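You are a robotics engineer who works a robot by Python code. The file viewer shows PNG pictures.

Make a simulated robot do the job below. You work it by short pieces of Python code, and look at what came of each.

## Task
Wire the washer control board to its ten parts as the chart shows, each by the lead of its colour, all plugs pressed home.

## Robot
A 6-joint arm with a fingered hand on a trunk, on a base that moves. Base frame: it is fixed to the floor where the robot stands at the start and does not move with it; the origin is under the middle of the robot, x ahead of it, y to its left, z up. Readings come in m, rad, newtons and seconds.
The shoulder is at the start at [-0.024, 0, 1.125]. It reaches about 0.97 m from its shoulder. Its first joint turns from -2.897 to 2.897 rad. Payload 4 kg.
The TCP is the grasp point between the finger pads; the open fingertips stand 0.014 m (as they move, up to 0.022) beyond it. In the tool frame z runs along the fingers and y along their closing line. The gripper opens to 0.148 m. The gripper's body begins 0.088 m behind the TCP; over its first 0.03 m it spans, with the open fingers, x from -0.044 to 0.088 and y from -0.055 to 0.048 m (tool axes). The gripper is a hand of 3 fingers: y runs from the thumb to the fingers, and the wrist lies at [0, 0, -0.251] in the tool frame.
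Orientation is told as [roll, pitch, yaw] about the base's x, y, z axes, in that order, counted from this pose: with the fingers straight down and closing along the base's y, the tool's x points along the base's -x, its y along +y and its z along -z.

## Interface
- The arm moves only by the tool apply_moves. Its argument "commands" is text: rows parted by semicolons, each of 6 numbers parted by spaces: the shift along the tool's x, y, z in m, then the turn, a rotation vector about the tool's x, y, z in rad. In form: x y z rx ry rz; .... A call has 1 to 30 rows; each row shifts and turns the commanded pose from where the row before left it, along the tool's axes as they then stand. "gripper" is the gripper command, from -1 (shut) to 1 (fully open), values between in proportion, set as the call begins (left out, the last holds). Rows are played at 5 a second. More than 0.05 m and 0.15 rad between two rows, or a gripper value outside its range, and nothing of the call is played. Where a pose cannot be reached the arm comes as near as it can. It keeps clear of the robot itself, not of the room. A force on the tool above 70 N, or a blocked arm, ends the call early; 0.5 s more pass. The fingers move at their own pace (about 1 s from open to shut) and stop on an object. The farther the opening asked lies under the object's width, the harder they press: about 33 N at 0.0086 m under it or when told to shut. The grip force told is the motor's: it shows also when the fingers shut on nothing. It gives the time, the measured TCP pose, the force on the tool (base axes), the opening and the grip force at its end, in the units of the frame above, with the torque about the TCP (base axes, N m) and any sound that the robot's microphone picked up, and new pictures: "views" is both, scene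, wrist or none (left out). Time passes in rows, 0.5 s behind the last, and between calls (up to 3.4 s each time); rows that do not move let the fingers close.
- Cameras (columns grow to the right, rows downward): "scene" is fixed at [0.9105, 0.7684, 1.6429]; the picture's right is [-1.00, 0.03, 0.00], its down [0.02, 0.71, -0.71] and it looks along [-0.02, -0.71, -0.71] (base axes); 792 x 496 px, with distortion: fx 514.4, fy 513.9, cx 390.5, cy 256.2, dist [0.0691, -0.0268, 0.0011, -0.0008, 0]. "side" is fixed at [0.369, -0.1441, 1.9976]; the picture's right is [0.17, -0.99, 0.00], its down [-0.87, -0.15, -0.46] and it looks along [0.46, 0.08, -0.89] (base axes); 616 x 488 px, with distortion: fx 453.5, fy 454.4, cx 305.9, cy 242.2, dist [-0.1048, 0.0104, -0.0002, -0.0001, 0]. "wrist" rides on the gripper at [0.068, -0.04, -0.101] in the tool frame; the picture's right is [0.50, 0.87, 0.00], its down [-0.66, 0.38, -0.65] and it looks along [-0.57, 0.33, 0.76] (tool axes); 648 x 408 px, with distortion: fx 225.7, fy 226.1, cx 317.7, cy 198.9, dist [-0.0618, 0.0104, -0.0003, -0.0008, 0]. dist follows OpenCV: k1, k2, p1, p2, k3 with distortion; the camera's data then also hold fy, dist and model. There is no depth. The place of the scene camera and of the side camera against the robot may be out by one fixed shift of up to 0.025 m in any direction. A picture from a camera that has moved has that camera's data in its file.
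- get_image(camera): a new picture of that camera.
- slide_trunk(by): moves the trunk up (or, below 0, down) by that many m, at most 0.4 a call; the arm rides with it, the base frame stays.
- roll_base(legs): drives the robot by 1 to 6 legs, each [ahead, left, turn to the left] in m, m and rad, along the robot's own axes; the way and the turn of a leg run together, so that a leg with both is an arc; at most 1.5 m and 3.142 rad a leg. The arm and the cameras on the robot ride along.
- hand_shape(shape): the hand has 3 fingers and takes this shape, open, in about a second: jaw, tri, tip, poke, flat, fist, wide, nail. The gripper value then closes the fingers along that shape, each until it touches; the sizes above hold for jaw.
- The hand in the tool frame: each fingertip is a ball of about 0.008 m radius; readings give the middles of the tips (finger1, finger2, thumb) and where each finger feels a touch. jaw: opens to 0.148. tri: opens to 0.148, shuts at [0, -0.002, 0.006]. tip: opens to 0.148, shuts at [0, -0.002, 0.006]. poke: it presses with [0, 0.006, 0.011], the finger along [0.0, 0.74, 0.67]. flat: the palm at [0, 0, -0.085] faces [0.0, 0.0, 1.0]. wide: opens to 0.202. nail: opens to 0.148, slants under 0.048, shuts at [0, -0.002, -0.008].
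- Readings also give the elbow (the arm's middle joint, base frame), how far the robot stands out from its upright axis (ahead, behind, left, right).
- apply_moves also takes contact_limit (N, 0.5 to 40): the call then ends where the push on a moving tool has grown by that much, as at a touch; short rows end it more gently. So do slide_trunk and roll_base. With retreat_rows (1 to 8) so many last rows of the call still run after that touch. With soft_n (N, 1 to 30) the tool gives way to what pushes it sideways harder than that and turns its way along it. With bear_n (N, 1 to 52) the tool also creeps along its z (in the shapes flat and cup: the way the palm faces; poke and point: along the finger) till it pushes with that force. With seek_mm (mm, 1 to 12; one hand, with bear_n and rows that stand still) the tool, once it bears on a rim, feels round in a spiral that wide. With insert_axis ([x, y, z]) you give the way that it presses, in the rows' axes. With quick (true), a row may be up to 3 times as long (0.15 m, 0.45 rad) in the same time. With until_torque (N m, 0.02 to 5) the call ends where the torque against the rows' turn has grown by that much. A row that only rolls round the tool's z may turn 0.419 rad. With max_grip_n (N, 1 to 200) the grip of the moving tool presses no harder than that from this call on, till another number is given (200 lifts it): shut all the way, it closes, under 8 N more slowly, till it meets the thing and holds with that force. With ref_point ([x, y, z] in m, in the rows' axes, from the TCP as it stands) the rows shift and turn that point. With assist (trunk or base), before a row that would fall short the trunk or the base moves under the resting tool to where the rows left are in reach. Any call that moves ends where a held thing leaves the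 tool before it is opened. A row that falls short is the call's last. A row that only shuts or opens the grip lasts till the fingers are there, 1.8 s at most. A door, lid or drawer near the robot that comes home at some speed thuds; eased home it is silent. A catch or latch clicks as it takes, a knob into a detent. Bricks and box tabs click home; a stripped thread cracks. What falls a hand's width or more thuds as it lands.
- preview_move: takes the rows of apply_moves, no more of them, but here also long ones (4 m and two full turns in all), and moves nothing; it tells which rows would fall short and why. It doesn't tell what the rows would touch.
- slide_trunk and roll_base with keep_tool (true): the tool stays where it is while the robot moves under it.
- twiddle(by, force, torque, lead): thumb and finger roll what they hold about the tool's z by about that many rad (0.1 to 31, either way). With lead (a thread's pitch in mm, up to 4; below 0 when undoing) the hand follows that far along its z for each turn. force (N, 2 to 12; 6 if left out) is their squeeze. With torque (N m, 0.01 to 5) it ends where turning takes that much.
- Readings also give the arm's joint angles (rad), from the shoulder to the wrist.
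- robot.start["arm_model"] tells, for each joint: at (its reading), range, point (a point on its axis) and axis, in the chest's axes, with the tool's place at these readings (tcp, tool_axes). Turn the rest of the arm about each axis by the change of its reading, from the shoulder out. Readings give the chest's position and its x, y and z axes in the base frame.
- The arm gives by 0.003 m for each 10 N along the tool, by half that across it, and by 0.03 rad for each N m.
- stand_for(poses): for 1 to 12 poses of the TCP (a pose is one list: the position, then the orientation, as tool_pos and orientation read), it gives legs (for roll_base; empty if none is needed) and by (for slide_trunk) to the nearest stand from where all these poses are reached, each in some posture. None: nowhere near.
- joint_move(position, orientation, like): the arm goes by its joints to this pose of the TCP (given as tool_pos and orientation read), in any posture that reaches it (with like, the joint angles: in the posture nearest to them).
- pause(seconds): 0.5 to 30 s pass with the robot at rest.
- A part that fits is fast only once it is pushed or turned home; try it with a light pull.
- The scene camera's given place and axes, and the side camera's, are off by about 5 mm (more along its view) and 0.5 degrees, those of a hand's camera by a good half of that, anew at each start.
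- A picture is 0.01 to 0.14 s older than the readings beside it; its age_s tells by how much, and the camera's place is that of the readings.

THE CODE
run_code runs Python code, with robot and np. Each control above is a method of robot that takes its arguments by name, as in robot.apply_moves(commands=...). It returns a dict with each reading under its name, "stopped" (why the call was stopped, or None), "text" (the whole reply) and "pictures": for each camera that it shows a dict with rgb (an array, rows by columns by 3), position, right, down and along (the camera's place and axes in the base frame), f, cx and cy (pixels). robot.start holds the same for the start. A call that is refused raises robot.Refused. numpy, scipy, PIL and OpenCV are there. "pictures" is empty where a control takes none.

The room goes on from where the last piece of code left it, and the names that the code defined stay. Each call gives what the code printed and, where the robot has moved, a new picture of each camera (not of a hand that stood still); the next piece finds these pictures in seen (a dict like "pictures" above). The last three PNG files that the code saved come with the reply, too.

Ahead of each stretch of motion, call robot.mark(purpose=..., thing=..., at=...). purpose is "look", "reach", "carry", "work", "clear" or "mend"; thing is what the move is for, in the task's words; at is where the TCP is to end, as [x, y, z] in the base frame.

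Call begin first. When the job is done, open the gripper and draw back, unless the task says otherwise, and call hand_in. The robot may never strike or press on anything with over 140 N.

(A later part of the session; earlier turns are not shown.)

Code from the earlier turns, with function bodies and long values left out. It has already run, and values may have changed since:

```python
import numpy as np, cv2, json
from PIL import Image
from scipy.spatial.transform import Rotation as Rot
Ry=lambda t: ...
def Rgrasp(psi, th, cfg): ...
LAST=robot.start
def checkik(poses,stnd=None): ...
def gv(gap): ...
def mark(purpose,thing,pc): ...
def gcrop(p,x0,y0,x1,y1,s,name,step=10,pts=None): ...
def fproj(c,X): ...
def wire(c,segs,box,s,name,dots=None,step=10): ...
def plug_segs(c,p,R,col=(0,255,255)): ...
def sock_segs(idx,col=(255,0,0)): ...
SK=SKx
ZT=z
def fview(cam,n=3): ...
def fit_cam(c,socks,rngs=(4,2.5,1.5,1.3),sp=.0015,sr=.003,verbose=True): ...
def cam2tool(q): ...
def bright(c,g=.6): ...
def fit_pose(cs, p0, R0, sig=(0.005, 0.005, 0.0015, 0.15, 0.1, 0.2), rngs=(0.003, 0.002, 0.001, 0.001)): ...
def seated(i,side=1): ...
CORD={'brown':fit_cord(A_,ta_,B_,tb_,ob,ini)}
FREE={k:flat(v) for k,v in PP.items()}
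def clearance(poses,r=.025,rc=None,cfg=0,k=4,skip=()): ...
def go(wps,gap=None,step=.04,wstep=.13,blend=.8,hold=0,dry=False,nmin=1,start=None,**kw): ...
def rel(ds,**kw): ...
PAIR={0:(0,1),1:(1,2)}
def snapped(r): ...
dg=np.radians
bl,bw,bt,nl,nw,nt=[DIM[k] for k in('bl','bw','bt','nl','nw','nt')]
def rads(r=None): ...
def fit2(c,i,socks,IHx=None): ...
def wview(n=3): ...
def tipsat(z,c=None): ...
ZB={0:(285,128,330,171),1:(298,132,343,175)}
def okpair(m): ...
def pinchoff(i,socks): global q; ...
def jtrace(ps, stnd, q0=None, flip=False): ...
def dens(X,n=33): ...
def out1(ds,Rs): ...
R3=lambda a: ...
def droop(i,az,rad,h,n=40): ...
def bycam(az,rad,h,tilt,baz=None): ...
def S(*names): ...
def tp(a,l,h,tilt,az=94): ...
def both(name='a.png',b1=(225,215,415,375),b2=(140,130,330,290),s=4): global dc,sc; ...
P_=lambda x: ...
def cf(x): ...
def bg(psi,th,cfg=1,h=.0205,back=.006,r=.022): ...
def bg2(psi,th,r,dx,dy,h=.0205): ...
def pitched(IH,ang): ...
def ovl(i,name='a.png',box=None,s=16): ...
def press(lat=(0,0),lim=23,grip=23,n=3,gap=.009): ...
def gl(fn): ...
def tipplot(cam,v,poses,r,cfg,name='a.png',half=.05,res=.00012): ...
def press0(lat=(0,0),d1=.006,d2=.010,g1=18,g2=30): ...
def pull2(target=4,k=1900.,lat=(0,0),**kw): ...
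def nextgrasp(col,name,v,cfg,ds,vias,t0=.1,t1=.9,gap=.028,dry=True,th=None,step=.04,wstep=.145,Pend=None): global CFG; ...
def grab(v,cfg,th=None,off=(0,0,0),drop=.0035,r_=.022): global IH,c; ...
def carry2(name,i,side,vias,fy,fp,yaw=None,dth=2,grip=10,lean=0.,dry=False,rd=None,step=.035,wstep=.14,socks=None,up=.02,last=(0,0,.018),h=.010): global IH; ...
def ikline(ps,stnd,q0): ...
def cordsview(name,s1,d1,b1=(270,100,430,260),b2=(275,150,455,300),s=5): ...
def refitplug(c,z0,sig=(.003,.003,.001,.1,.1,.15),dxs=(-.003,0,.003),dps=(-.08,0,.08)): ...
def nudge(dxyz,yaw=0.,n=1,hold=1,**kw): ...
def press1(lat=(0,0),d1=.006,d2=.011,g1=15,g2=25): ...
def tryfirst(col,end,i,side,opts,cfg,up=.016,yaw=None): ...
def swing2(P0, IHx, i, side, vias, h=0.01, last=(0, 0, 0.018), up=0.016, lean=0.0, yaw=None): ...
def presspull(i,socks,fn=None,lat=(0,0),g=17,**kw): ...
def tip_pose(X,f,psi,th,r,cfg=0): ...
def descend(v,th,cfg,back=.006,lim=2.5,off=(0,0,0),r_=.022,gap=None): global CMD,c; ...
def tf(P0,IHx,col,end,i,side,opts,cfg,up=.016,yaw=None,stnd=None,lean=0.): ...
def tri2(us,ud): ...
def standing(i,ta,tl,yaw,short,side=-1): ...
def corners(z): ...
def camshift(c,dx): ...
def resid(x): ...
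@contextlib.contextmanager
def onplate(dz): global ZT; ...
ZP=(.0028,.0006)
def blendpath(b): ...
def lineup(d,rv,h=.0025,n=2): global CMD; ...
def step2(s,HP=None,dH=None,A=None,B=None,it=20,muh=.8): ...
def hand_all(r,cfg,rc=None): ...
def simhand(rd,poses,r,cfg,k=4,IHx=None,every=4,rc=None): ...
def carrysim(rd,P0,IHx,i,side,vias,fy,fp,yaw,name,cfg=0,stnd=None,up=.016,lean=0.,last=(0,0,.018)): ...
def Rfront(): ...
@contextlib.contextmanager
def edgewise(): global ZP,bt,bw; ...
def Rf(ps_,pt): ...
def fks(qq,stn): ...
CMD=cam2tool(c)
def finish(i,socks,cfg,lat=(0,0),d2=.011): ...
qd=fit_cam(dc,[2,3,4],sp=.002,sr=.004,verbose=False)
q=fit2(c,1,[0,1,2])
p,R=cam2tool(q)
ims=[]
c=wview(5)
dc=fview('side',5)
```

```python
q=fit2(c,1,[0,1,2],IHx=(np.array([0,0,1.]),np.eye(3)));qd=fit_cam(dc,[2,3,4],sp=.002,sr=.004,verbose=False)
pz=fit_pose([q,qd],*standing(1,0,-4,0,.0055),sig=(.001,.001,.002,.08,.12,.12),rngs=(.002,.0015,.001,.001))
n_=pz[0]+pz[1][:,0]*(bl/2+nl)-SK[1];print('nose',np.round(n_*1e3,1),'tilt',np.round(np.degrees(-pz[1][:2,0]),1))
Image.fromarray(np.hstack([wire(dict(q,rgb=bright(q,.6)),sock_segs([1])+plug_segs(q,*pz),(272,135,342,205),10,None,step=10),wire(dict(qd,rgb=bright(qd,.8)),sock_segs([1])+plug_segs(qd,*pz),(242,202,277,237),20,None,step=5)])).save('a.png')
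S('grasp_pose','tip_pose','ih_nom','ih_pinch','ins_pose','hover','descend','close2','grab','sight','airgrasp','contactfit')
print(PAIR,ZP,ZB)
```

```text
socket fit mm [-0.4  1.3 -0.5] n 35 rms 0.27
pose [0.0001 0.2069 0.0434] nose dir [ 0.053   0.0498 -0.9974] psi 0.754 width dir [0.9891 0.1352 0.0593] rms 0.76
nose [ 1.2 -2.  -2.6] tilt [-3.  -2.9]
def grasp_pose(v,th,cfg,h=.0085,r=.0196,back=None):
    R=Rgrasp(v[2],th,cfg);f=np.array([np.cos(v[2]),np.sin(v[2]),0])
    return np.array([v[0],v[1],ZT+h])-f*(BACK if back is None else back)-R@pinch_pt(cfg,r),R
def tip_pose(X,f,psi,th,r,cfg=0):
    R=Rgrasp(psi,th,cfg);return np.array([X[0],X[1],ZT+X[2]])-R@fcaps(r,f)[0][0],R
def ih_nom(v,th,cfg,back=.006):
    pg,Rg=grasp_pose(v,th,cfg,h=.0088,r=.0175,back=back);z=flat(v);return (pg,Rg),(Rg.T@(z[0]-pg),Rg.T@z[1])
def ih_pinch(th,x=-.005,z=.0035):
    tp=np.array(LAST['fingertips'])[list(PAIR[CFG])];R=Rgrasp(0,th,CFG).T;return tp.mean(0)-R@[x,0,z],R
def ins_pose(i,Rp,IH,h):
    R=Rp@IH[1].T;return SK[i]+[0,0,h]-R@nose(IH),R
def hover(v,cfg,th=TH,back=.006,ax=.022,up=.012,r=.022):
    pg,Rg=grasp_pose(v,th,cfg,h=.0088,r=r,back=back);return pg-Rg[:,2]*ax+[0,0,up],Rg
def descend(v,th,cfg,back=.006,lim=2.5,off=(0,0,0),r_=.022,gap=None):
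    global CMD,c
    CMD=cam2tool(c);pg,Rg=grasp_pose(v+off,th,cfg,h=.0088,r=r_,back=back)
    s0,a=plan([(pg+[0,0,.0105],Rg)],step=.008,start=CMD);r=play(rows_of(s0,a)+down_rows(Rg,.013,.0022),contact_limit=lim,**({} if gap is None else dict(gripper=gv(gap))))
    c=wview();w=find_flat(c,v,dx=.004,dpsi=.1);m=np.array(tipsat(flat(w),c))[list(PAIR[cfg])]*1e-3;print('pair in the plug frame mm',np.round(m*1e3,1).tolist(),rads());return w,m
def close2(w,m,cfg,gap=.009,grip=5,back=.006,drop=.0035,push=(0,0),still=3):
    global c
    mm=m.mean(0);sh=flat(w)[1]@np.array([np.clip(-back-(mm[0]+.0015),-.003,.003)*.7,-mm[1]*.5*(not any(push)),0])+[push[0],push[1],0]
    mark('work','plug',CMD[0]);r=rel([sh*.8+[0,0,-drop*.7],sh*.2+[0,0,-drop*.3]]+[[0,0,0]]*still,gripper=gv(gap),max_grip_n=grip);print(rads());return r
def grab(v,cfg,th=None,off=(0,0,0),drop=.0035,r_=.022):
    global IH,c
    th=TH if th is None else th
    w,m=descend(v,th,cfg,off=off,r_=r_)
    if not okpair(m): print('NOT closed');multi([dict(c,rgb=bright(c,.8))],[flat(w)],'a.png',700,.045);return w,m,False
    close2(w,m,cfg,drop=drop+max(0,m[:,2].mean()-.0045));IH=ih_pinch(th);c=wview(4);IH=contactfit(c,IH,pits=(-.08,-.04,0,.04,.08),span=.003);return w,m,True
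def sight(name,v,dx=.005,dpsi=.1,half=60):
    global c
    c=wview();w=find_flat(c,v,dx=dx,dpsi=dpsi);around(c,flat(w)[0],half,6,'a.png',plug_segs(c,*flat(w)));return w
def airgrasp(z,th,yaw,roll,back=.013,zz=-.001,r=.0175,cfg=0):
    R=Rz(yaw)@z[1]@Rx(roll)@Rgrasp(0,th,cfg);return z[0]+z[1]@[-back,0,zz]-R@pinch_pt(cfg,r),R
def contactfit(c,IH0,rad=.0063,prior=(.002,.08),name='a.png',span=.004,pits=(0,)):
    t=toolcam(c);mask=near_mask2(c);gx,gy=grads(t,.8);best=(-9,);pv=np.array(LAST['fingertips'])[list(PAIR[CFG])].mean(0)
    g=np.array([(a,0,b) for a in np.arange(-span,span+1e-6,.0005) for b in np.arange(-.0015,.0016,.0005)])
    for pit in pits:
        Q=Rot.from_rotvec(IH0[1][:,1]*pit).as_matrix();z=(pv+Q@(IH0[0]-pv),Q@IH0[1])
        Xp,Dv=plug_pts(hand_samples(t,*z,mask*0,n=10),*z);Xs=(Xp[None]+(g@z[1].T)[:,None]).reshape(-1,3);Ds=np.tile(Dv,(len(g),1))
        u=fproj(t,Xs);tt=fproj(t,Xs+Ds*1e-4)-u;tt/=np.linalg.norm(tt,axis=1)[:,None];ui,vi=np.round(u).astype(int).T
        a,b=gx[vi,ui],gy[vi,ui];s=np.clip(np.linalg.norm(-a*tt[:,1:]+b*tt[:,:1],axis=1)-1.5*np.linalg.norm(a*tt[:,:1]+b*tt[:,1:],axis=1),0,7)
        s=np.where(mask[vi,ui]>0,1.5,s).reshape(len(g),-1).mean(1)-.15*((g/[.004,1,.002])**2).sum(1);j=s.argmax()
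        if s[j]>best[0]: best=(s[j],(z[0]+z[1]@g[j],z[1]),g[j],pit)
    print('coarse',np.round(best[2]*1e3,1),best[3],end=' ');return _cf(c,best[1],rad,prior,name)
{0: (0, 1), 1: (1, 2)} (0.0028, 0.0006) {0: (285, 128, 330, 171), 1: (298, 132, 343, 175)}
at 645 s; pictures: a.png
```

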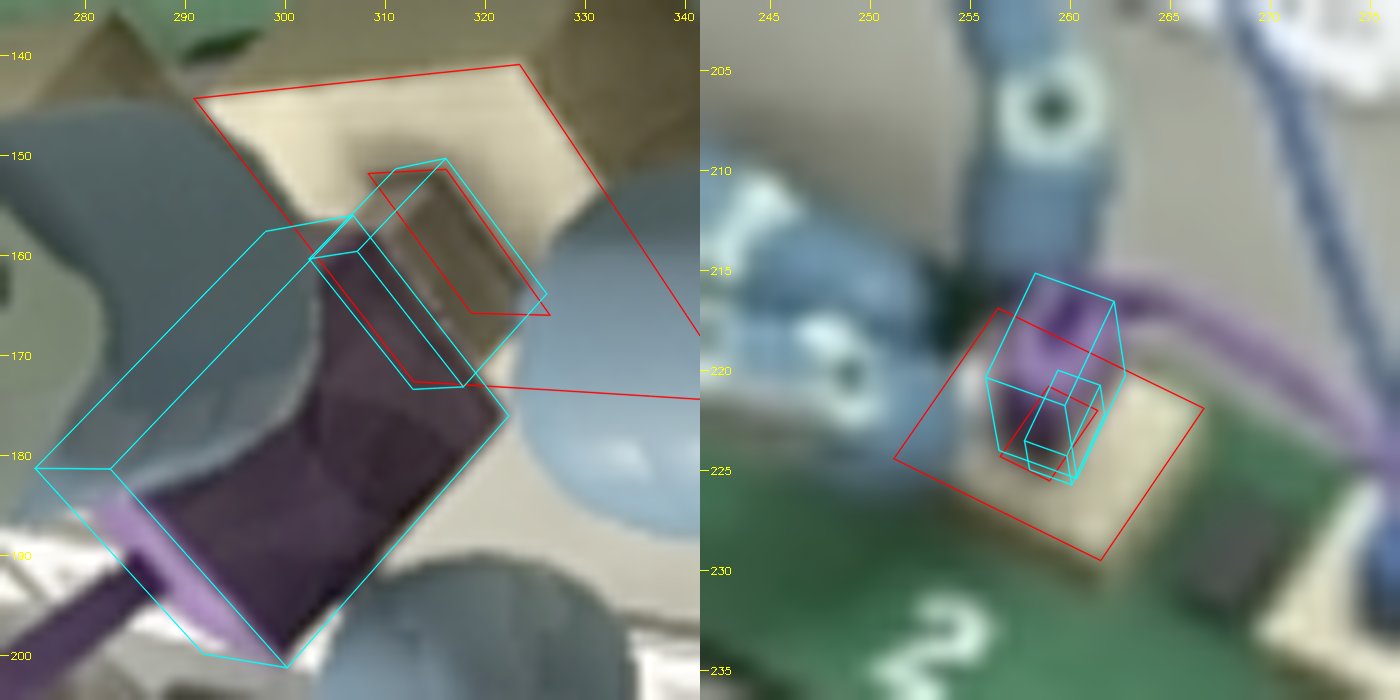

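```python
S('simhand','clearance','cl','gclear','fcaps','Rgrasp','pinch_pt','checkik','plan','rows_of','snapped','tipsat','refit','fit_cord')
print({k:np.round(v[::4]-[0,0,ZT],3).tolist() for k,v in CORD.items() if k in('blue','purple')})
```

```text
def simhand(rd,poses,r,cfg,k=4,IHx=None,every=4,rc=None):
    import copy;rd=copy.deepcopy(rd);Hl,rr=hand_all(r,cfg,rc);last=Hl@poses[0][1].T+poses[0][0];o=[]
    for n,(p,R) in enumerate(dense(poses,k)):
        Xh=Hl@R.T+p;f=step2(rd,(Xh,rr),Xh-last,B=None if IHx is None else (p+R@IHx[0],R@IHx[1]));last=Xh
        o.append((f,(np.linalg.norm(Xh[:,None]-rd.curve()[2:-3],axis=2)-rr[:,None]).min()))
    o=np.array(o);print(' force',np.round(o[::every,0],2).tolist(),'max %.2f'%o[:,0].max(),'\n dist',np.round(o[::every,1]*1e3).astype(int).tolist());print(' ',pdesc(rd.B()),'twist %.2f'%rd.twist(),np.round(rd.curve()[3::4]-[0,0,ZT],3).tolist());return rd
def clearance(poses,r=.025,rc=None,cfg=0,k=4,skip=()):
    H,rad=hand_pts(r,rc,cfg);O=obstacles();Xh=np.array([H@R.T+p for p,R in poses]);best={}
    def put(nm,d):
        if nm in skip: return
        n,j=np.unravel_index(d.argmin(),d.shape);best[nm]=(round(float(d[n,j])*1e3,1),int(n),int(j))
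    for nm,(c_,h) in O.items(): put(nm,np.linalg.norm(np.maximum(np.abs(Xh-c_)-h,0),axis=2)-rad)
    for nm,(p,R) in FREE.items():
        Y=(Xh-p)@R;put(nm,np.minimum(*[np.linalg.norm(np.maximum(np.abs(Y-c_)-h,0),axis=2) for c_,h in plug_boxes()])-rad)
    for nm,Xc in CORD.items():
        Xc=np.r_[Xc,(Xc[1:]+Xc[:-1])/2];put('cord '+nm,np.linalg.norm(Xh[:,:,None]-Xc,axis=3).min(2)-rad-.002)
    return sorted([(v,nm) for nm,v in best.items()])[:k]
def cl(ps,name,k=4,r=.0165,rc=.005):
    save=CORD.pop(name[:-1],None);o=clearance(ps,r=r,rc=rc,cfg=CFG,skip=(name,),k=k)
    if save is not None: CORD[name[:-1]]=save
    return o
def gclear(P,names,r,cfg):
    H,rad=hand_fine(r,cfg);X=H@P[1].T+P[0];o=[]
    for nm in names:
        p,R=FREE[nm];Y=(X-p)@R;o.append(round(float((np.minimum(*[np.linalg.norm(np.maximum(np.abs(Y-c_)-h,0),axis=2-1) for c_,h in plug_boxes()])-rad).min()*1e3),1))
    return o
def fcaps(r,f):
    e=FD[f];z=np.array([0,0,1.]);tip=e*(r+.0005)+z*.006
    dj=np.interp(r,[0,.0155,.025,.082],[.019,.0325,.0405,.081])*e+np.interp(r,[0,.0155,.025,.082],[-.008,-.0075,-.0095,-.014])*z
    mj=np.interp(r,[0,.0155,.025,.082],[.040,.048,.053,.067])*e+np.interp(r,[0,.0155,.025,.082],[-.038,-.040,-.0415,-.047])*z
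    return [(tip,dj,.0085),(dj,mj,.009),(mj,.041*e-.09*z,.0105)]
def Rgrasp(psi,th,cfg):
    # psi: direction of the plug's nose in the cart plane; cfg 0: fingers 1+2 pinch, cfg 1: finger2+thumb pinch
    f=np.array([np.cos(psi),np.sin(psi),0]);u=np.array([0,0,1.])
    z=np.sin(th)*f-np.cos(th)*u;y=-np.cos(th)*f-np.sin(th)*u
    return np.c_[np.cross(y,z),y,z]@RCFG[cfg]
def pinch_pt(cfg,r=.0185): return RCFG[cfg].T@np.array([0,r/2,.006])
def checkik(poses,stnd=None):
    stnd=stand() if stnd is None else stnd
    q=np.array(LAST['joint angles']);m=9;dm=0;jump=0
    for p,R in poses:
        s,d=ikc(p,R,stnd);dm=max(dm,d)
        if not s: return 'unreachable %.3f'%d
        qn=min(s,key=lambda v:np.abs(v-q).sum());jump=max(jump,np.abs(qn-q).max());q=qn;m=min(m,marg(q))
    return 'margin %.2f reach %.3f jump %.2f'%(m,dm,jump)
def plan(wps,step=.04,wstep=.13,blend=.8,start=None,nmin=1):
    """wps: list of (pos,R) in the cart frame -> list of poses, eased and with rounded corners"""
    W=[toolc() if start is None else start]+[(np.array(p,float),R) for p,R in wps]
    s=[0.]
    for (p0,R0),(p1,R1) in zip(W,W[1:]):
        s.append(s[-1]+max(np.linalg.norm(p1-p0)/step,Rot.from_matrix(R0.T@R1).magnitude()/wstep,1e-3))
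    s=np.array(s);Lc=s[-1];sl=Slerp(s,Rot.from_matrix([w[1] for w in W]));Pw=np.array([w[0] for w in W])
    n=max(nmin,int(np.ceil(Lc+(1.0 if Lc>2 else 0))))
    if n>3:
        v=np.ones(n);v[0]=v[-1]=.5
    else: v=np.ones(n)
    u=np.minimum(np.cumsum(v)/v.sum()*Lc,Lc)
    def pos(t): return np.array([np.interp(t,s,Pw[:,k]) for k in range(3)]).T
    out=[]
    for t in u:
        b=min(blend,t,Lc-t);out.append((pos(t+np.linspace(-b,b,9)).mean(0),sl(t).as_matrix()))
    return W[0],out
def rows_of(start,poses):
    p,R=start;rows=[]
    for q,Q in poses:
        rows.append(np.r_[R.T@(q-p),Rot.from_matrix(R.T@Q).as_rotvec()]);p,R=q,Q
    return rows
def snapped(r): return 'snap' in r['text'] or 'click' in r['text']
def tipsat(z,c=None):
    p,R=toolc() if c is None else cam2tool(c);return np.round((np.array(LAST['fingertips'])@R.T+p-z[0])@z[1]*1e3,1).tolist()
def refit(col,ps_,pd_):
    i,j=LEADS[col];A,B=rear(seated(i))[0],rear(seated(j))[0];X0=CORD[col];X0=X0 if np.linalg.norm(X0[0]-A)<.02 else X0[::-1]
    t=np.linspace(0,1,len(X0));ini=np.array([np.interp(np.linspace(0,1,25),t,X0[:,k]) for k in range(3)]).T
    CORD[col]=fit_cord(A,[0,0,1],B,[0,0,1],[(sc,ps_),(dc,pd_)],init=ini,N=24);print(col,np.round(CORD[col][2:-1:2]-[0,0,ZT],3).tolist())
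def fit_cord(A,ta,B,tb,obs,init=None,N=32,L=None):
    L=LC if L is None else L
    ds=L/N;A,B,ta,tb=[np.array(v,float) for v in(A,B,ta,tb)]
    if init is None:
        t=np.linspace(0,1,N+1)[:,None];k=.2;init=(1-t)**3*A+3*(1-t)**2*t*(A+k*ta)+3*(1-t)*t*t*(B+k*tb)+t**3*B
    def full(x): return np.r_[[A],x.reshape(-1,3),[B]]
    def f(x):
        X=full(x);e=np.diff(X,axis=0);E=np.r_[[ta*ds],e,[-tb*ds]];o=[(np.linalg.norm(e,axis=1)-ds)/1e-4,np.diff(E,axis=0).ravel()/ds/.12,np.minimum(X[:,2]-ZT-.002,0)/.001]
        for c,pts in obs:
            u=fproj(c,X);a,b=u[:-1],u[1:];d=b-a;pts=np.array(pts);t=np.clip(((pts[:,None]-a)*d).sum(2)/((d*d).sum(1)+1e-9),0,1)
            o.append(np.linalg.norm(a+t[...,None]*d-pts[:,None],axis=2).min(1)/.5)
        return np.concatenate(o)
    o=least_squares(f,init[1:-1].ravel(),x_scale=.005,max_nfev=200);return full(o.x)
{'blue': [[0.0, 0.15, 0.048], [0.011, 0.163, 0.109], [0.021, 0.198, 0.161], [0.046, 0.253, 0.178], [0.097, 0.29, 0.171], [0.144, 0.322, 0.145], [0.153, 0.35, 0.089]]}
at 645 s; pictures: none, as the robot has not moved
```

```python
pz=fit_pose([q,qd],*standing(1,0,-4,0,.0055),sig=(.0005,.0005,.0015,.03,.06,.05),rngs=(.0012,.001,.001))
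n_=pz[0]+pz[1][:,0]*(bl/2+nl)-SK[1];print('nose',np.round(n_*1e3,1),'tilt',np.round(np.degrees(-pz[1][:2,0]),1))
Image.fromarray(np.hstack([wire(dict(q,rgb=bright(q,.6)),sock_segs([1])+plug_segs(q,*pz),(272,135,342,205),10,None,step=10),wire(dict(qd,rgb=bright(qd,.8)),sock_segs([1])+plug_segs(qd,*pz),(242,202,277,237),20,None,step=5)])).save('a.png')
def tripod(i,tau,lam,h0,dl=0,da=0,cfg=1,side=1):
    R=Ry(-dg(lam))@Rgrasp(side*np.pi/2,-dg(tau),cfg);return SK[i]+[da,dl,h0]-R@[0,0,.005],R
if 'Ry' not in globals(): Ry=lambda t:Rot.from_rotvec([0,t,0]).as_matrix()
print(np.round(tripod(1,41,0,.02)[1],3))
for tau,lam in((10,0),(15,0),(20,0),(25,0),(10,10),(15,10),(20,10),(15,15),(20,6),(25,6)):
    P=tripod(1,tau,lam,.021);P2=tripod(1,tau,lam,.0145)
    print(tau,lam,checkik([P]),[(v[0],v[2],n) for v,n in clearance([P,P2],r=.018,cfg=1,k=4)], 'wrist dir',np.round(-P[1][:,2],2))
```

```text
pose [0.0001 0.2071 0.0427] nose dir [ 0.0044  0.1412 -0.99  ] psi 1.540 width dir [0.9997 0.022  0.0075] rms 0.86
nose [ 0.2  0.1 -3.1] tilt [-0.2 -8.1]
[[-0.5    0.866 -0.   ]
 [ 0.654  0.377 -0.656]
 [-0.568 -0.328 -0.755]]
10 0 margin 0.84 reach 0.527 jump 0.47 [(-11.0, 44, 'cord blue'), (1.9, 0, 'sock1'), (13.2, 3, 'sock0'), (14.9, 0, 'board')] wrist dir [0.   0.17 0.98]
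15 0 margin 0.87 reach 0.534 jump 0.40 [(-6.8, 44, 'cord blue'), (0.3, 0, 'sock1'), (10.2, 4, 'sock0'), (13.3, 0, 'board')] wrist dir [0.   0.26 0.97]
20 0 margin 0.90 reach 0.541 jump 0.33 [(-1.3, 0, 'sock1'), (-1.2, 44, 'cord blue'), (7.1, 4, 'sock0'), (11.8, 0, 'board')] wrist dir [0.   0.34 0.94]
25 0 margin 0.93 reach 0.549 jump 0.26 [(-2.7, 0, 'sock1'), (4.2, 4, 'sock0'), (4.9, 44, 'cord blue'), (10.4, 0, 'board')] wrist dir [0.   0.42 0.91]
10 10 margin 0.68 reach 0.486 jump 0.68 [(-4.7, 41, 'cord blue'), (1.9, 0, 'sock1'), (13.1, 3, 'sock0'), (15.0, 0, 'board')] wrist dir [-0.17  0.17  0.97]
15 10 margin 0.71 reach 0.494 jump 0.59 [(0.3, 41, 'cord blue'), (0.4, 0, 'sock1'), (10.1, 4, 'sock0'), (13.4, 0, 'board')] wrist dir [-0.17  0.26  0.95]
20 10 margin 0.75 reach 0.502 jump 0.51 [(-1.2, 0, 'sock1'), (5.2, 41, 'cord blue'), (7.1, 4, 'sock0'), (11.9, 0, 'board')] wrist dir [-0.16  0.34  0.93]
15 15 margin 0.64 reach 0.474 jump 0.67 [(0.5, 0, 'sock1'), (7.6, 41, 'cord blue'), (10.0, 4, 'sock0'), (13.5, 0, 'board')] wrist dir [-0.25  0.26  0.93]
20 6 margin 0.81 reach 0.518 jump 0.44 [(-1.2, 0, 'sock1'), (2.4, 41, 'cord blue'), (7.1, 4, 'sock0'), (11.9, 0, 'board')] wrist dir [-0.1   0.34  0.93]
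25 6 margin 0.84 reach 0.527 jump 0.36 [(-2.7, 0, 'sock1'), (4.2, 4, 'sock0'), (8.0, 41, 'cord blue'), (10.4, 0, 'board')] wrist dir [-0.09  0.42  0.9 ]
at 645 s; pictures: a.png
```

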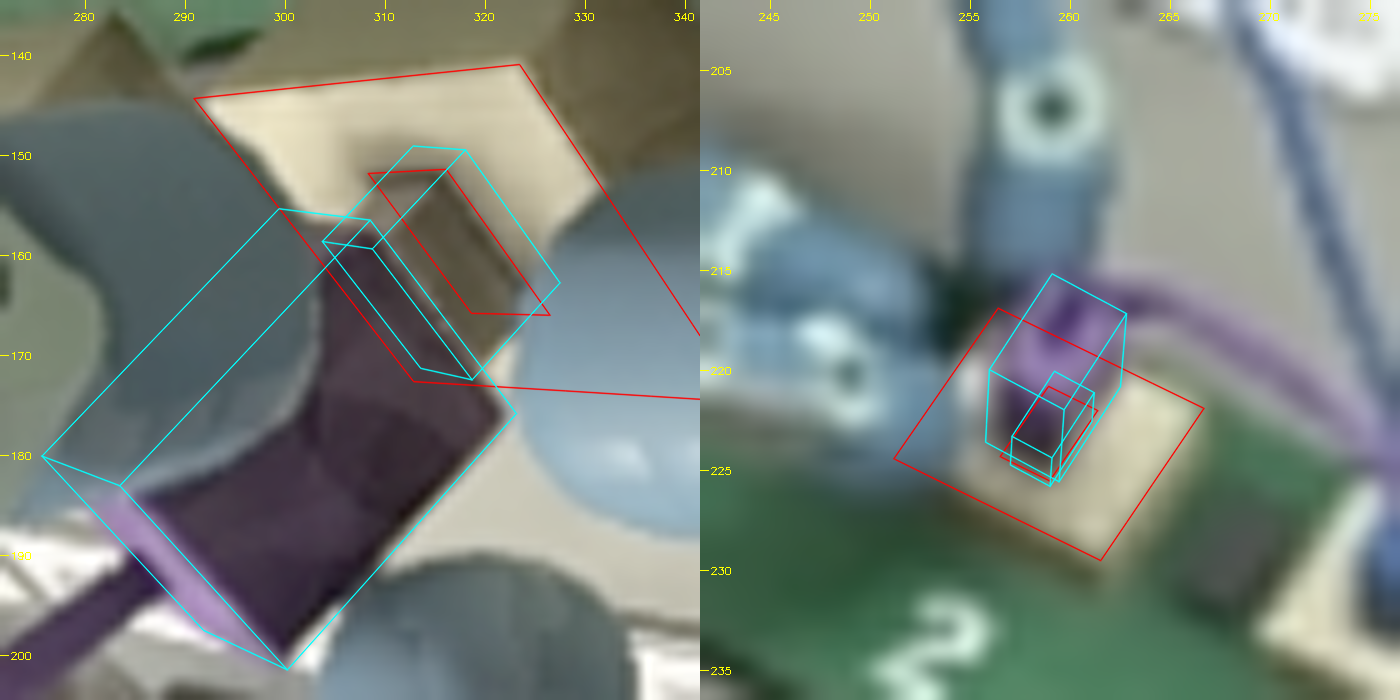

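```python
CMD=cam2tool(q)
Pt=tripod(1,14,4,.0215,dl=-.0045)
Pm=tripod(1,24,2,.0235,dl=.008)
ps=go([Pm,Pt],step=.008,wstep=.1,dry=True)
FREE['purpleL']=pz;CORD.pop('purple',None)
print(clearance(ps,r=.025,cfg=1,k=5))
mark('mend','purple plug',Pt[0])
r=go([Pm,Pt],step=.008,wstep=.1,gap=.034,max_grip_n=8)
c=wview(5);dc=fview('side',5);q=fit2(c,1,[0,1,2],IHx=(np.array([0,0,1.]),np.eye(3)));p,R=cam2tool(q)
print('tips-slot',np.round((np.array(LAST['fingertips'])@R.T+p-SK[1])*1e3,1).tolist())
Image.fromarray(np.hstack([wire(dict(q,rgb=bright(q,.6)),sock_segs([1])+plug_segs(q,*pz),(260,120,380,240),6,None,step=10),gcrop(dict(dc,rgb=bright(dc,.8)),230,190,302,262,10,None,10)])).save('a.png')
```

```text
6 rows margin 0.79 reach 0.576 jump 0.11
[((-5.7, 5, 41), 'cord blue'), ((-4.0, 0, 1), 'sock0'), ((3.8, 1, 12), 'purpleL'), ((6.2, 5, 0), 'sock1'), ((8.2, 0, 0), 'board')]
6 rows margin 0.79 reach 0.576 jump 0.11
t 647.0 tcp [-0.0004  0.2078  0.9111] F [-0.4  0.4  0.1] gap 0.0336 grip 0.0 |  | 
    stops so far: 1
    off command mm [-0.1  1.1 -0.1]
socket fit mm [0.  0.4 0.4] n 42 rms 0.46
tips-slot [[1.5, 22.0, 16.0], [21.9, -15.1, 26.3], [-20.7, -14.2, 22.9]]
at 647 s; pictures: scene, wrist, side, a.png
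```

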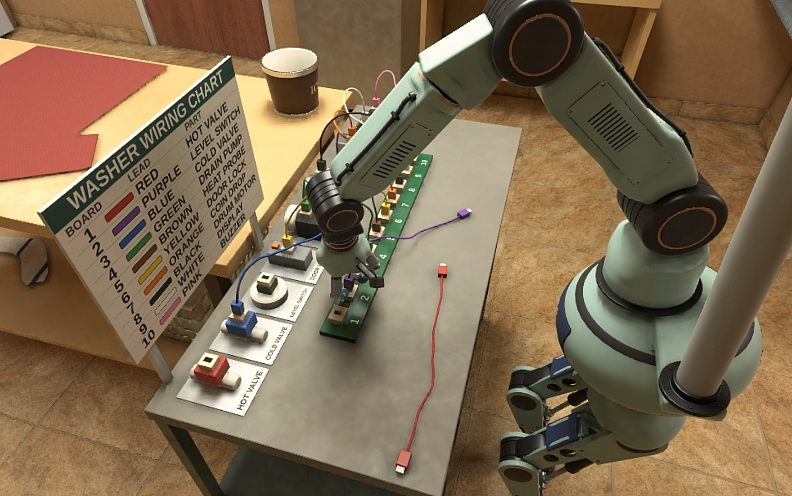

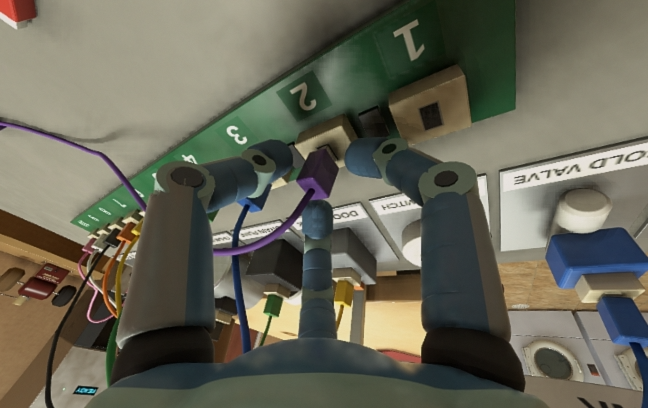

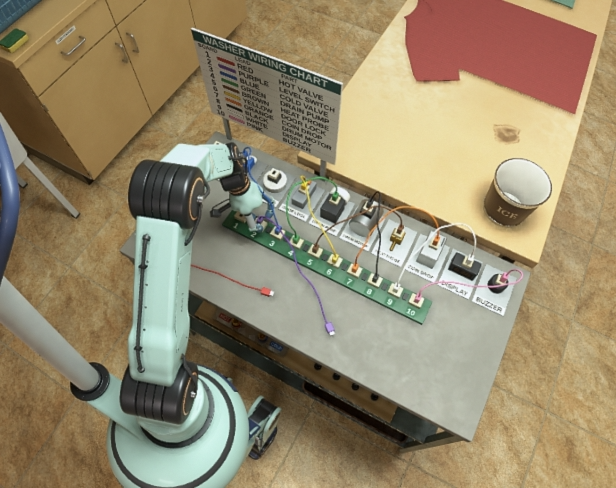

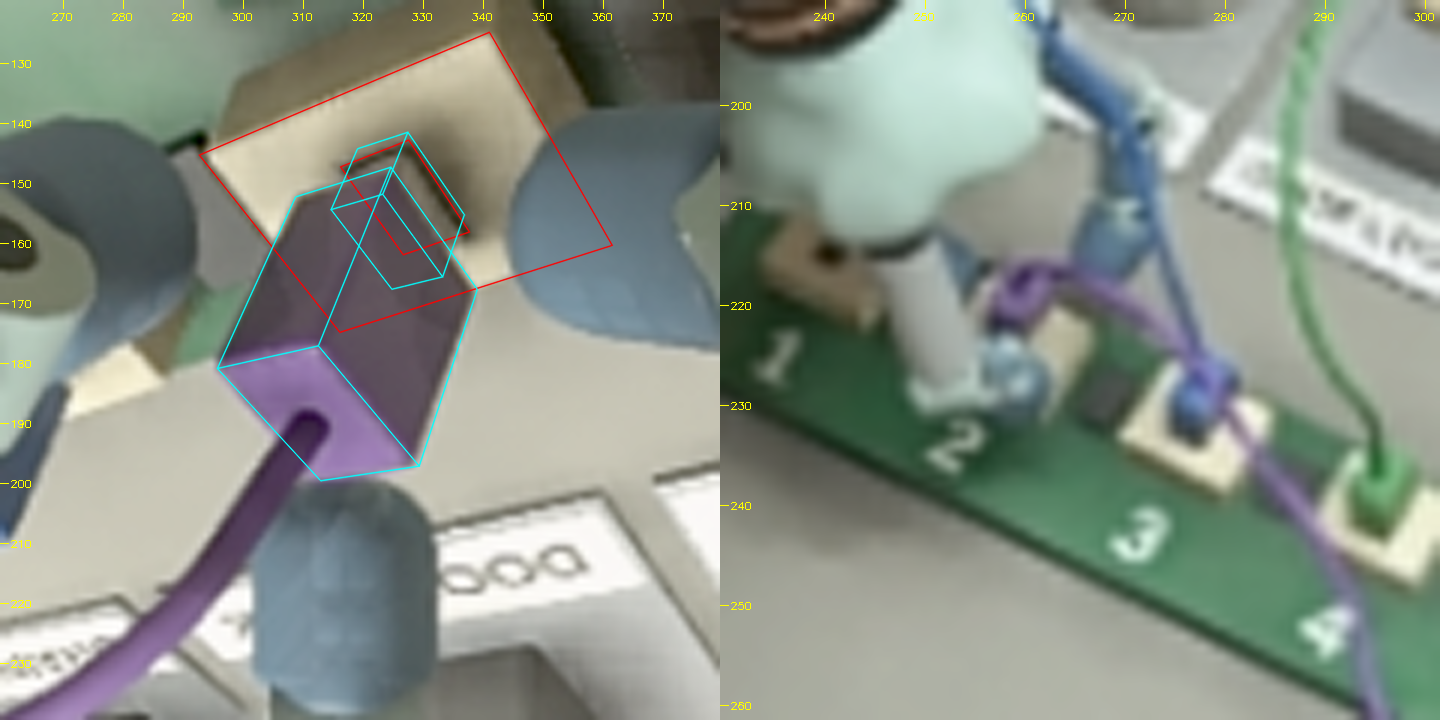

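```python
CMD=cam2tool(q)
pz=fit_pose([q],*pz,sig=(.0005,.0005,.001,.03,.04,.04),rngs=(.001,.001));n_=pz[0]+pz[1][:,0]*(bl/2+nl)-SK[1];print('nose',np.round(n_*1e3,1),'tilt',np.round(np.degrees(-pz[1][:2,0]),1))
r=rel([[-.0007,-.0018,-.0008],[0,0,0],[0,0,0]],gripper=gv(.010),max_grip_n=6);print(rads())
c=wview(5);q=fit2(c,1,[0,1,2],IHx=(np.array([0,0,1.]),np.eye(3)));p,R=cam2tool(q)
print('tips-slot',np.round((np.array(LAST['fingertips'])@R.T+p-SK[1])*1e3,1).tolist())
pz2=fit_pose([q],*pz,sig=(.0005,.0005,.001,.05,.06,.06),rngs=(.0015,.001,.001));n_=pz2[0]+pz2[1][:,0]*(bl/2+nl)-SK[1];print('nose',np.round(n_*1e3,1),'tilt',np.round(np.degrees(-pz2[1][:2,0]),1),tipsat(pz2,q))
Image.fromarray(wire(dict(q,rgb=bright(q,.6)),sock_segs([1])+plug_segs(q,*pz2),(270,120,370,220),9,None,step=10)).save('a.png')
```

```text
pose [-0.      0.2069  0.0429] nose dir [ 0.0263  0.1381 -0.9901] psi 1.382 width dir [0.9991 0.0307 0.0309] rms 0.57
nose [ 0.5 -0.2 -2.9] tilt [-1.5 -7.9]
t 648.0 tcp [-0.0001  0.2057  0.9087] F [-0.2  0.9  0. ] gap 0.02 grip 5.3 |  | 
    tips [[0.0152, 0.0091, 0.0052], [-0.0132, 0.0079, 0.0049], [-0.0005, -0.0144, 0.0048]] touch [[0.0094, 0.0052, 0.0069], [-0.0078, 0.0059, 0.0035], [0.0024, -0.0092, 0.0039]]
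    stops so far: 1
    off command mm [ 0.4 -1.2 -2.8]
r [17.7 15.4 14.4] touch [1, 1, 1]
socket fit mm [-0.5 -0.2  0.6] n 33 rms 0.38
tips-slot [[0.8, 12.0, 15.7], [13.4, -12.5, 23.0], [-12.2, -12.5, 21.3]]
pose [0.0006 0.2076 0.0434] nose dir [ 0.0164  0.0712 -0.9973] psi 1.345 width dir [ 0.9996 -0.0224  0.0148] rms 0.65
nose [ 0.9 -0.9 -2.6] tilt [-0.9 -4.1] [[3.6, -0.1, -14.1], [-5.2, 13.1, 9.4], [-4.0, -12.5, 10.1]]
at 648 s; pictures: scene, wrist, side, a.png
```

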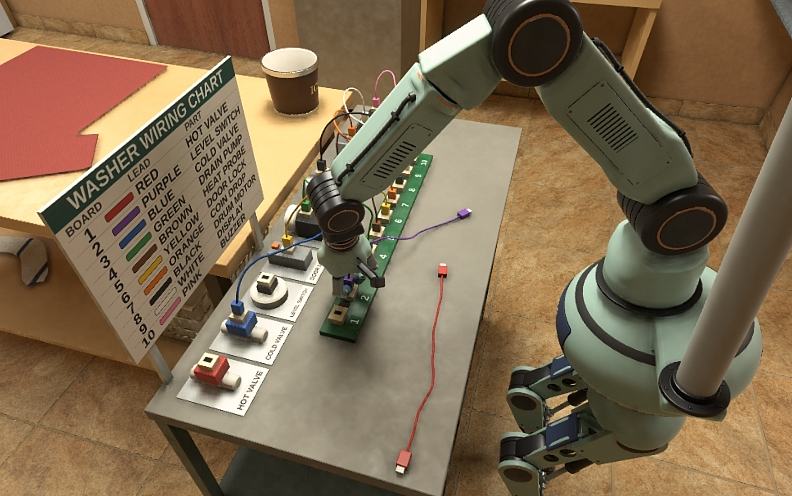

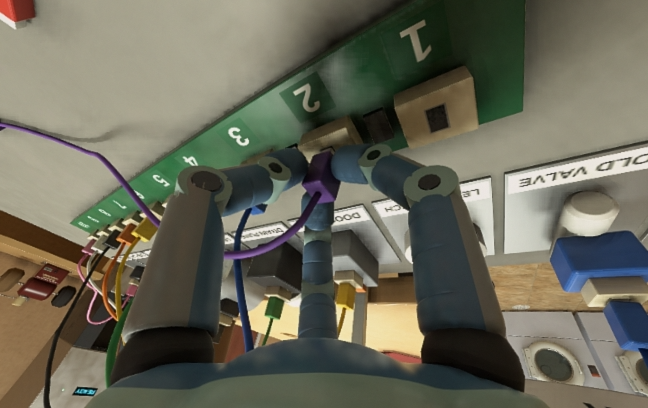

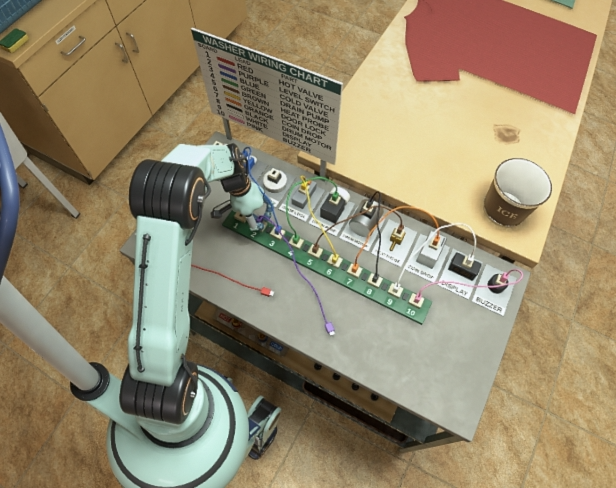

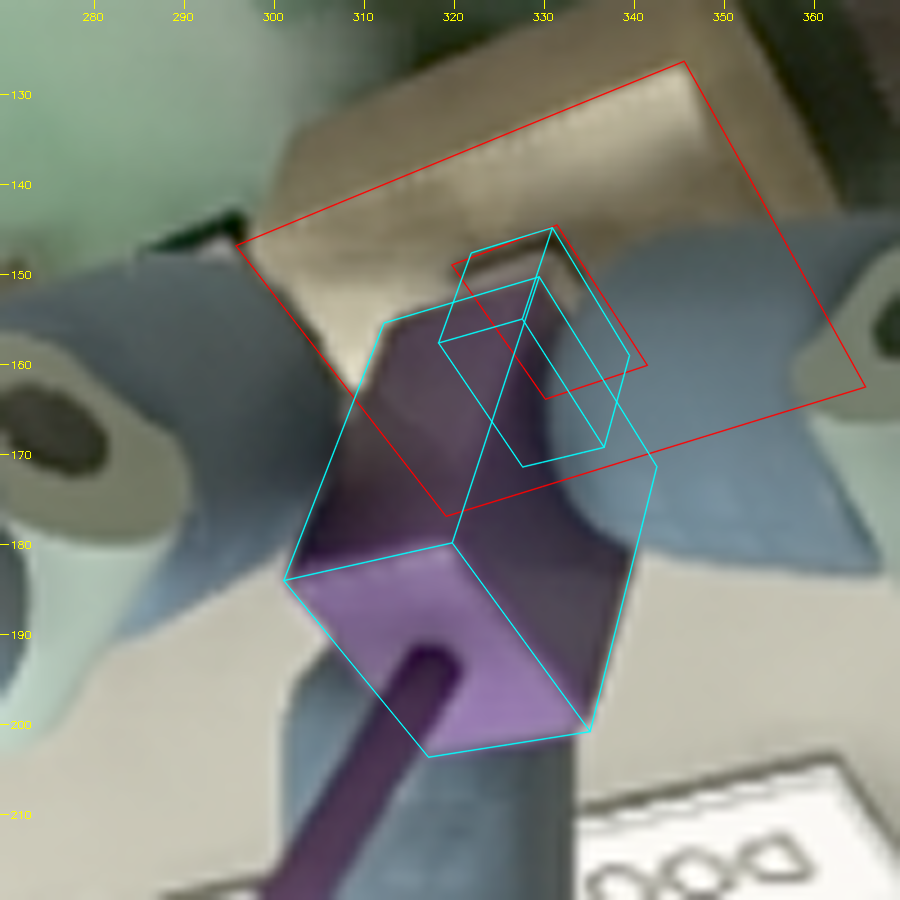

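```python
mark('work','purple plug',CMD[0]+[0,.002,-.007])
r=rel([[-.0003,.0022,-.001],[0,0,-.003],[0,0,-.003],[0,0,-.003]],gripper=gv(.006),max_grip_n=28,contact_limit=24);print('snap',snapped(r),rads())
c=wview(5);q=fit2(c,1,[0,1,2],IHx=(np.array([0,0,1.]),np.eye(3)));p,R=cam2tool(q)
print('tips-slot',np.round((np.array(LAST['fingertips'])@R.T+p-SK[1])*1e3,1).tolist())
Image.fromarray(wire(dict(q,rgb=bright(q,.6)),sock_segs([1])+plug_segs(q,*seated(1)),(270,120,370,220),9,None,step=10)).save('a.png')
```

```text
t 649.1 tcp [-0.001   0.2093  0.9067] F [-1.6  2.5 15.6] gap 0.0196 grip 28.6 |  | 
    tips [[0.0163, 0.0082, 0.0053], [-0.0058, -0.0005, -0.0005], [-0.0002, -0.0085, 0.0007]] touch [[0.0119, 0.0057, 0.0045], None, [0.0007, -0.0051, 0.0013]]
    stops so far: 1
    off command mm [-0.2  0.2  5.2]
snap False r [18.2  5.8  8.5] touch [1, 0, 1]
socket fit mm [-0.6 -0.   1.1] n 31 rms 0.43
tips-slot [[-1.0, 15.5, 13.3], [1.6, -5.9, 24.8], [-8.0, -5.4, 22.7]]
at 649 s; pictures: scene, wrist, side, a.png
```

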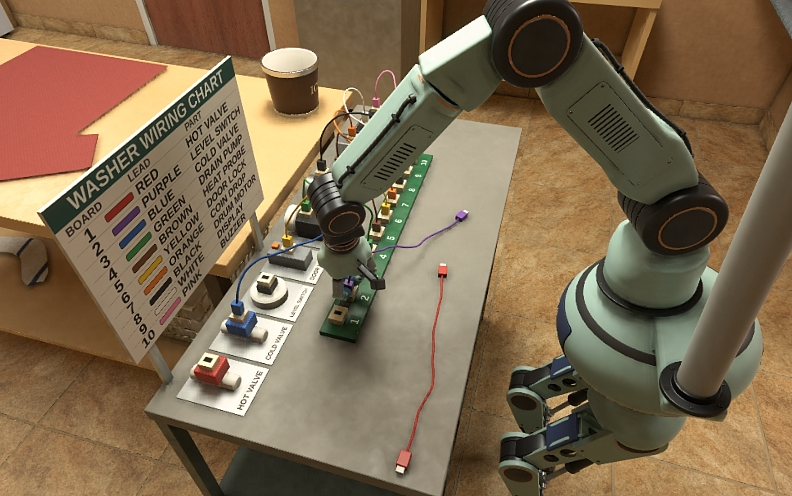

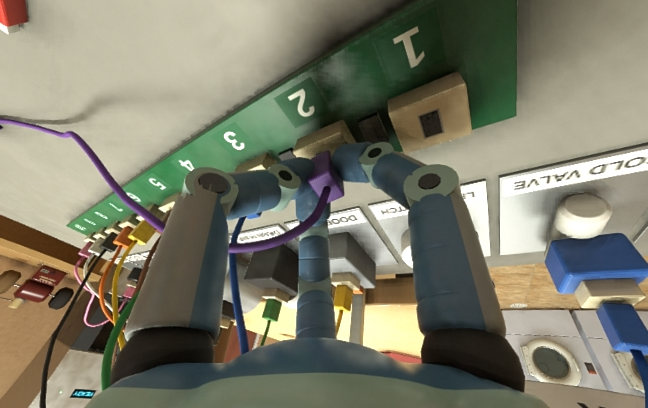

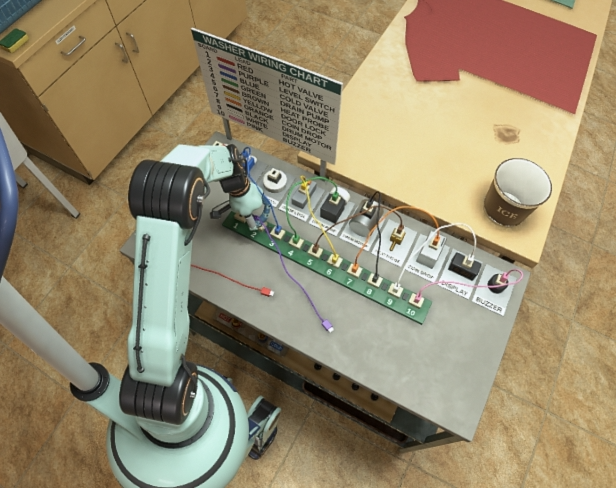

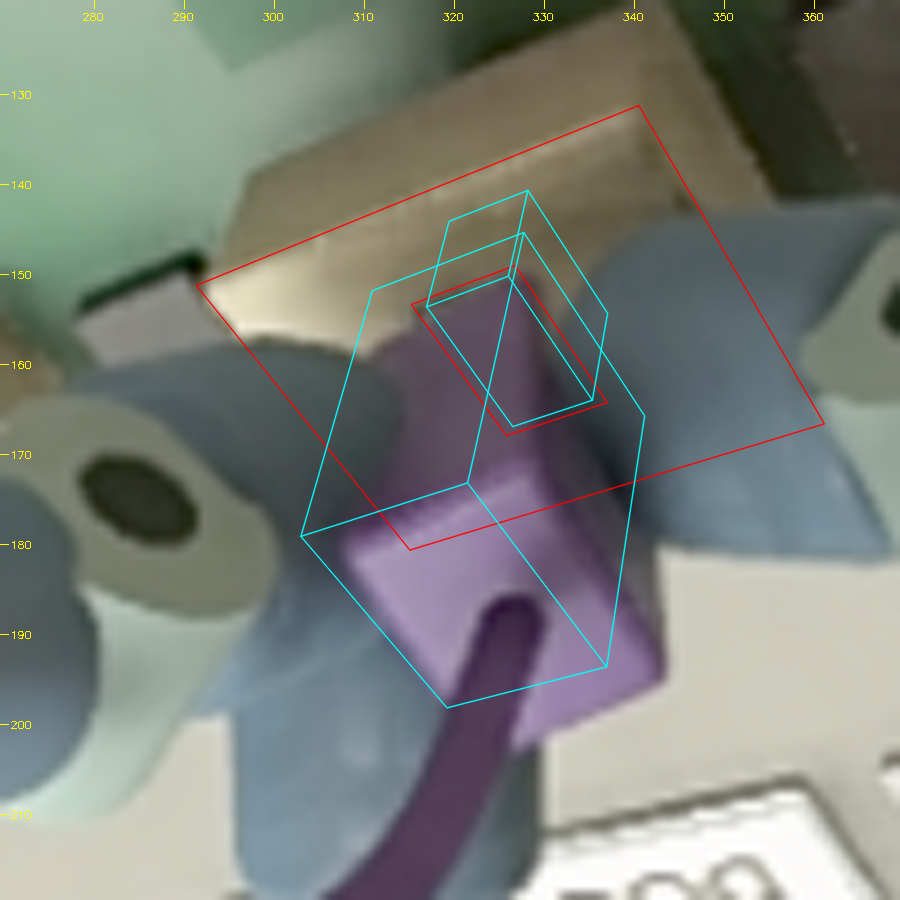

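```python
dc=fview('side',5);qd=fit_cam(dc,[2,3,4],sp=.002,sr=.004,verbose=False)
pz2=fit_pose([q],*standing(1,-3,9,0,.0045),sig=(.0005,.0005,.0015,.08,.1,.1),rngs=(.002,.0015,.001,.001));n_=pz2[0]+pz2[1][:,0]*(bl/2+nl)-SK[1];print('nose',np.round(n_*1e3,1),'tilt',np.round(np.degrees(-pz2[1][:2,0]),1),tipsat(pz2,q))
Image.fromarray(np.hstack([gcrop(dict(q,rgb=bright(q,.6)),285,130,365,210,9,None,10),wire(dict(q,rgb=bright(q,.6)),sock_segs([1])+plug_segs(q,*pz2),(285,130,365,210),9,None,step=10)])).save('a.png')
Image.fromarray(wire(dict(qd,rgb=bright(qd,.8)),sock_segs([1])+plug_segs(qd,*pz2),(242,202,277,237),20,None,step=5)).save('b.png')
```

```text
pose [-0.0003  0.2132  0.0418] nose dir [ 0.1049 -0.1968 -0.9748] psi -1.081 width dir [0.9945 0.0152 0.104 ] rms 0.73
nose [ 1.9 -0.9 -3.8] tilt [-6.  11.3] [[0.7, -0.8, -12.7], [-5.9, 2.6, 10.5], [-5.0, -7.1, 9.6]]
at 649 s; pictures: a.png, b.png
```

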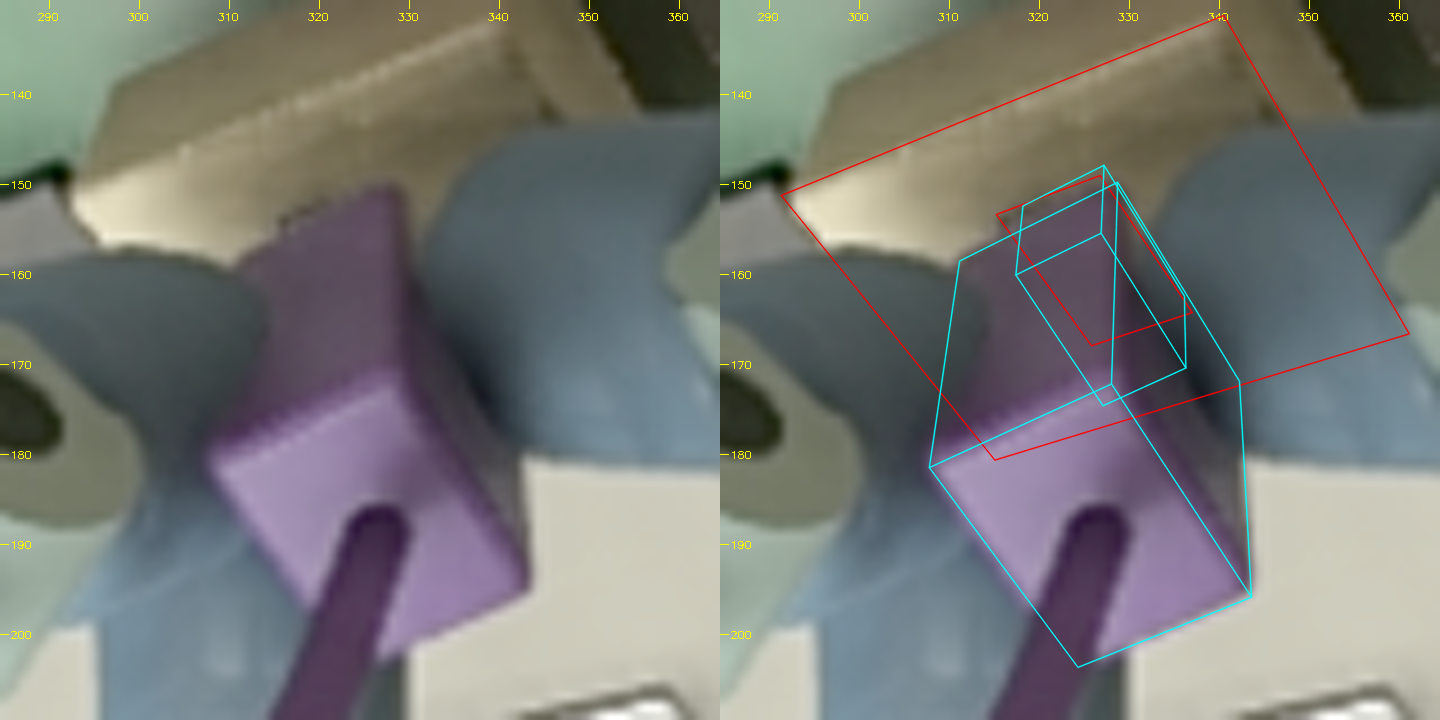

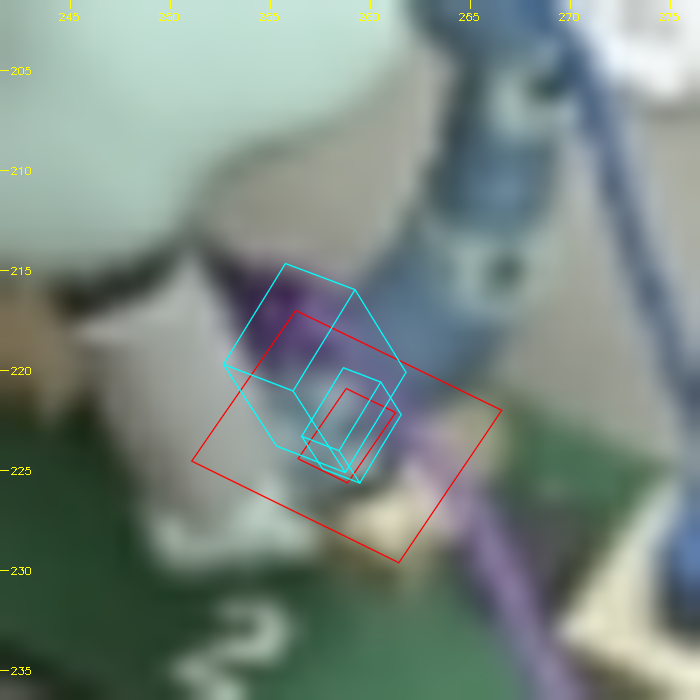

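```python
r=rel([[.0004,-.0011,-.0005]]*4+[[0,0,-.0015],[0,0,0]],contact_limit=12);print('snap',snapped(r),rads())
def look3(i=1,socks=(0,1,2),init=None,box=(285,130,365,210)):
    global c,q,pz2
    c=wview(5);q=fit2(c,i,list(socks),IHx=(np.array([0,0,1.]),np.eye(3)));p,R=cam2tool(q)
    print('tips-slot',np.round((np.array(LAST['fingertips'])@R.T+p-SK[i])*1e3,1).tolist())
    pz2=fit_pose([q],*init,sig=(.0005,.0005,.0015,.08,.1,.1),rngs=(.002,.0015,.001,.001));n_=pz2[0]+pz2[1][:,0]*(bl/2+nl)-SK[i];print('nose',np.round(n_*1e3,1),'tilt',np.round(np.degrees(-pz2[1][:2,0]),1),tipsat(pz2,q))
    Image.fromarray(np.hstack([gcrop(dict(q,rgb=bright(q,.6)),*box,9,None,10),wire(dict(q,rgb=bright(q,.6)),sock_segs([i])+plug_segs(q,*pz2),box,9,None,step=10)])).save('a.png')
look3(init=standing(1,0,0,0,.001 if snapped(r) else .005))
```

```text
t 650.5 tcp [0.0016 0.2075 0.9041] F [-3.5 11.1 18.7] gap 0.0199 grip 28.6 |  | 
    tips [[0.0172, 0.0079, 0.0041], [-0.0058, -0.0005, -0.0005], [-0.0002, -0.0085, 0.0007]] touch [[0.0132, 0.0046, 0.0045], None, [0.0017, -0.0053, 0.0003]]
    stops so far: 1
    off command mm [0.8 2.8 6.1]
snap False r [18.9  5.8  8.5] touch [1, 0, 1]
socket fit mm [-0.2 -0.5  0.8] n 27 rms 0.41
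tips-slot [[-0.2, 14.8, 12.2], [3.2, -7.6, 22.6], [-6.3, -7.0, 20.5]]
pose [-0.0002  0.2103  0.0408] nose dir [-0.0729  0.0265 -0.997 ] psi 2.792 width dir [ 0.99   -0.1195 -0.0756] rms 0.99
nose [-1.7  0.9 -5.2] tilt [ 4.2 -1.5] [[3.9, -1.5, -14.3], [-7.3, 3.8, 7.3], [-4.5, -5.6, 8.0]]
at 651 s; pictures: scene, wrist, side, a.png
```

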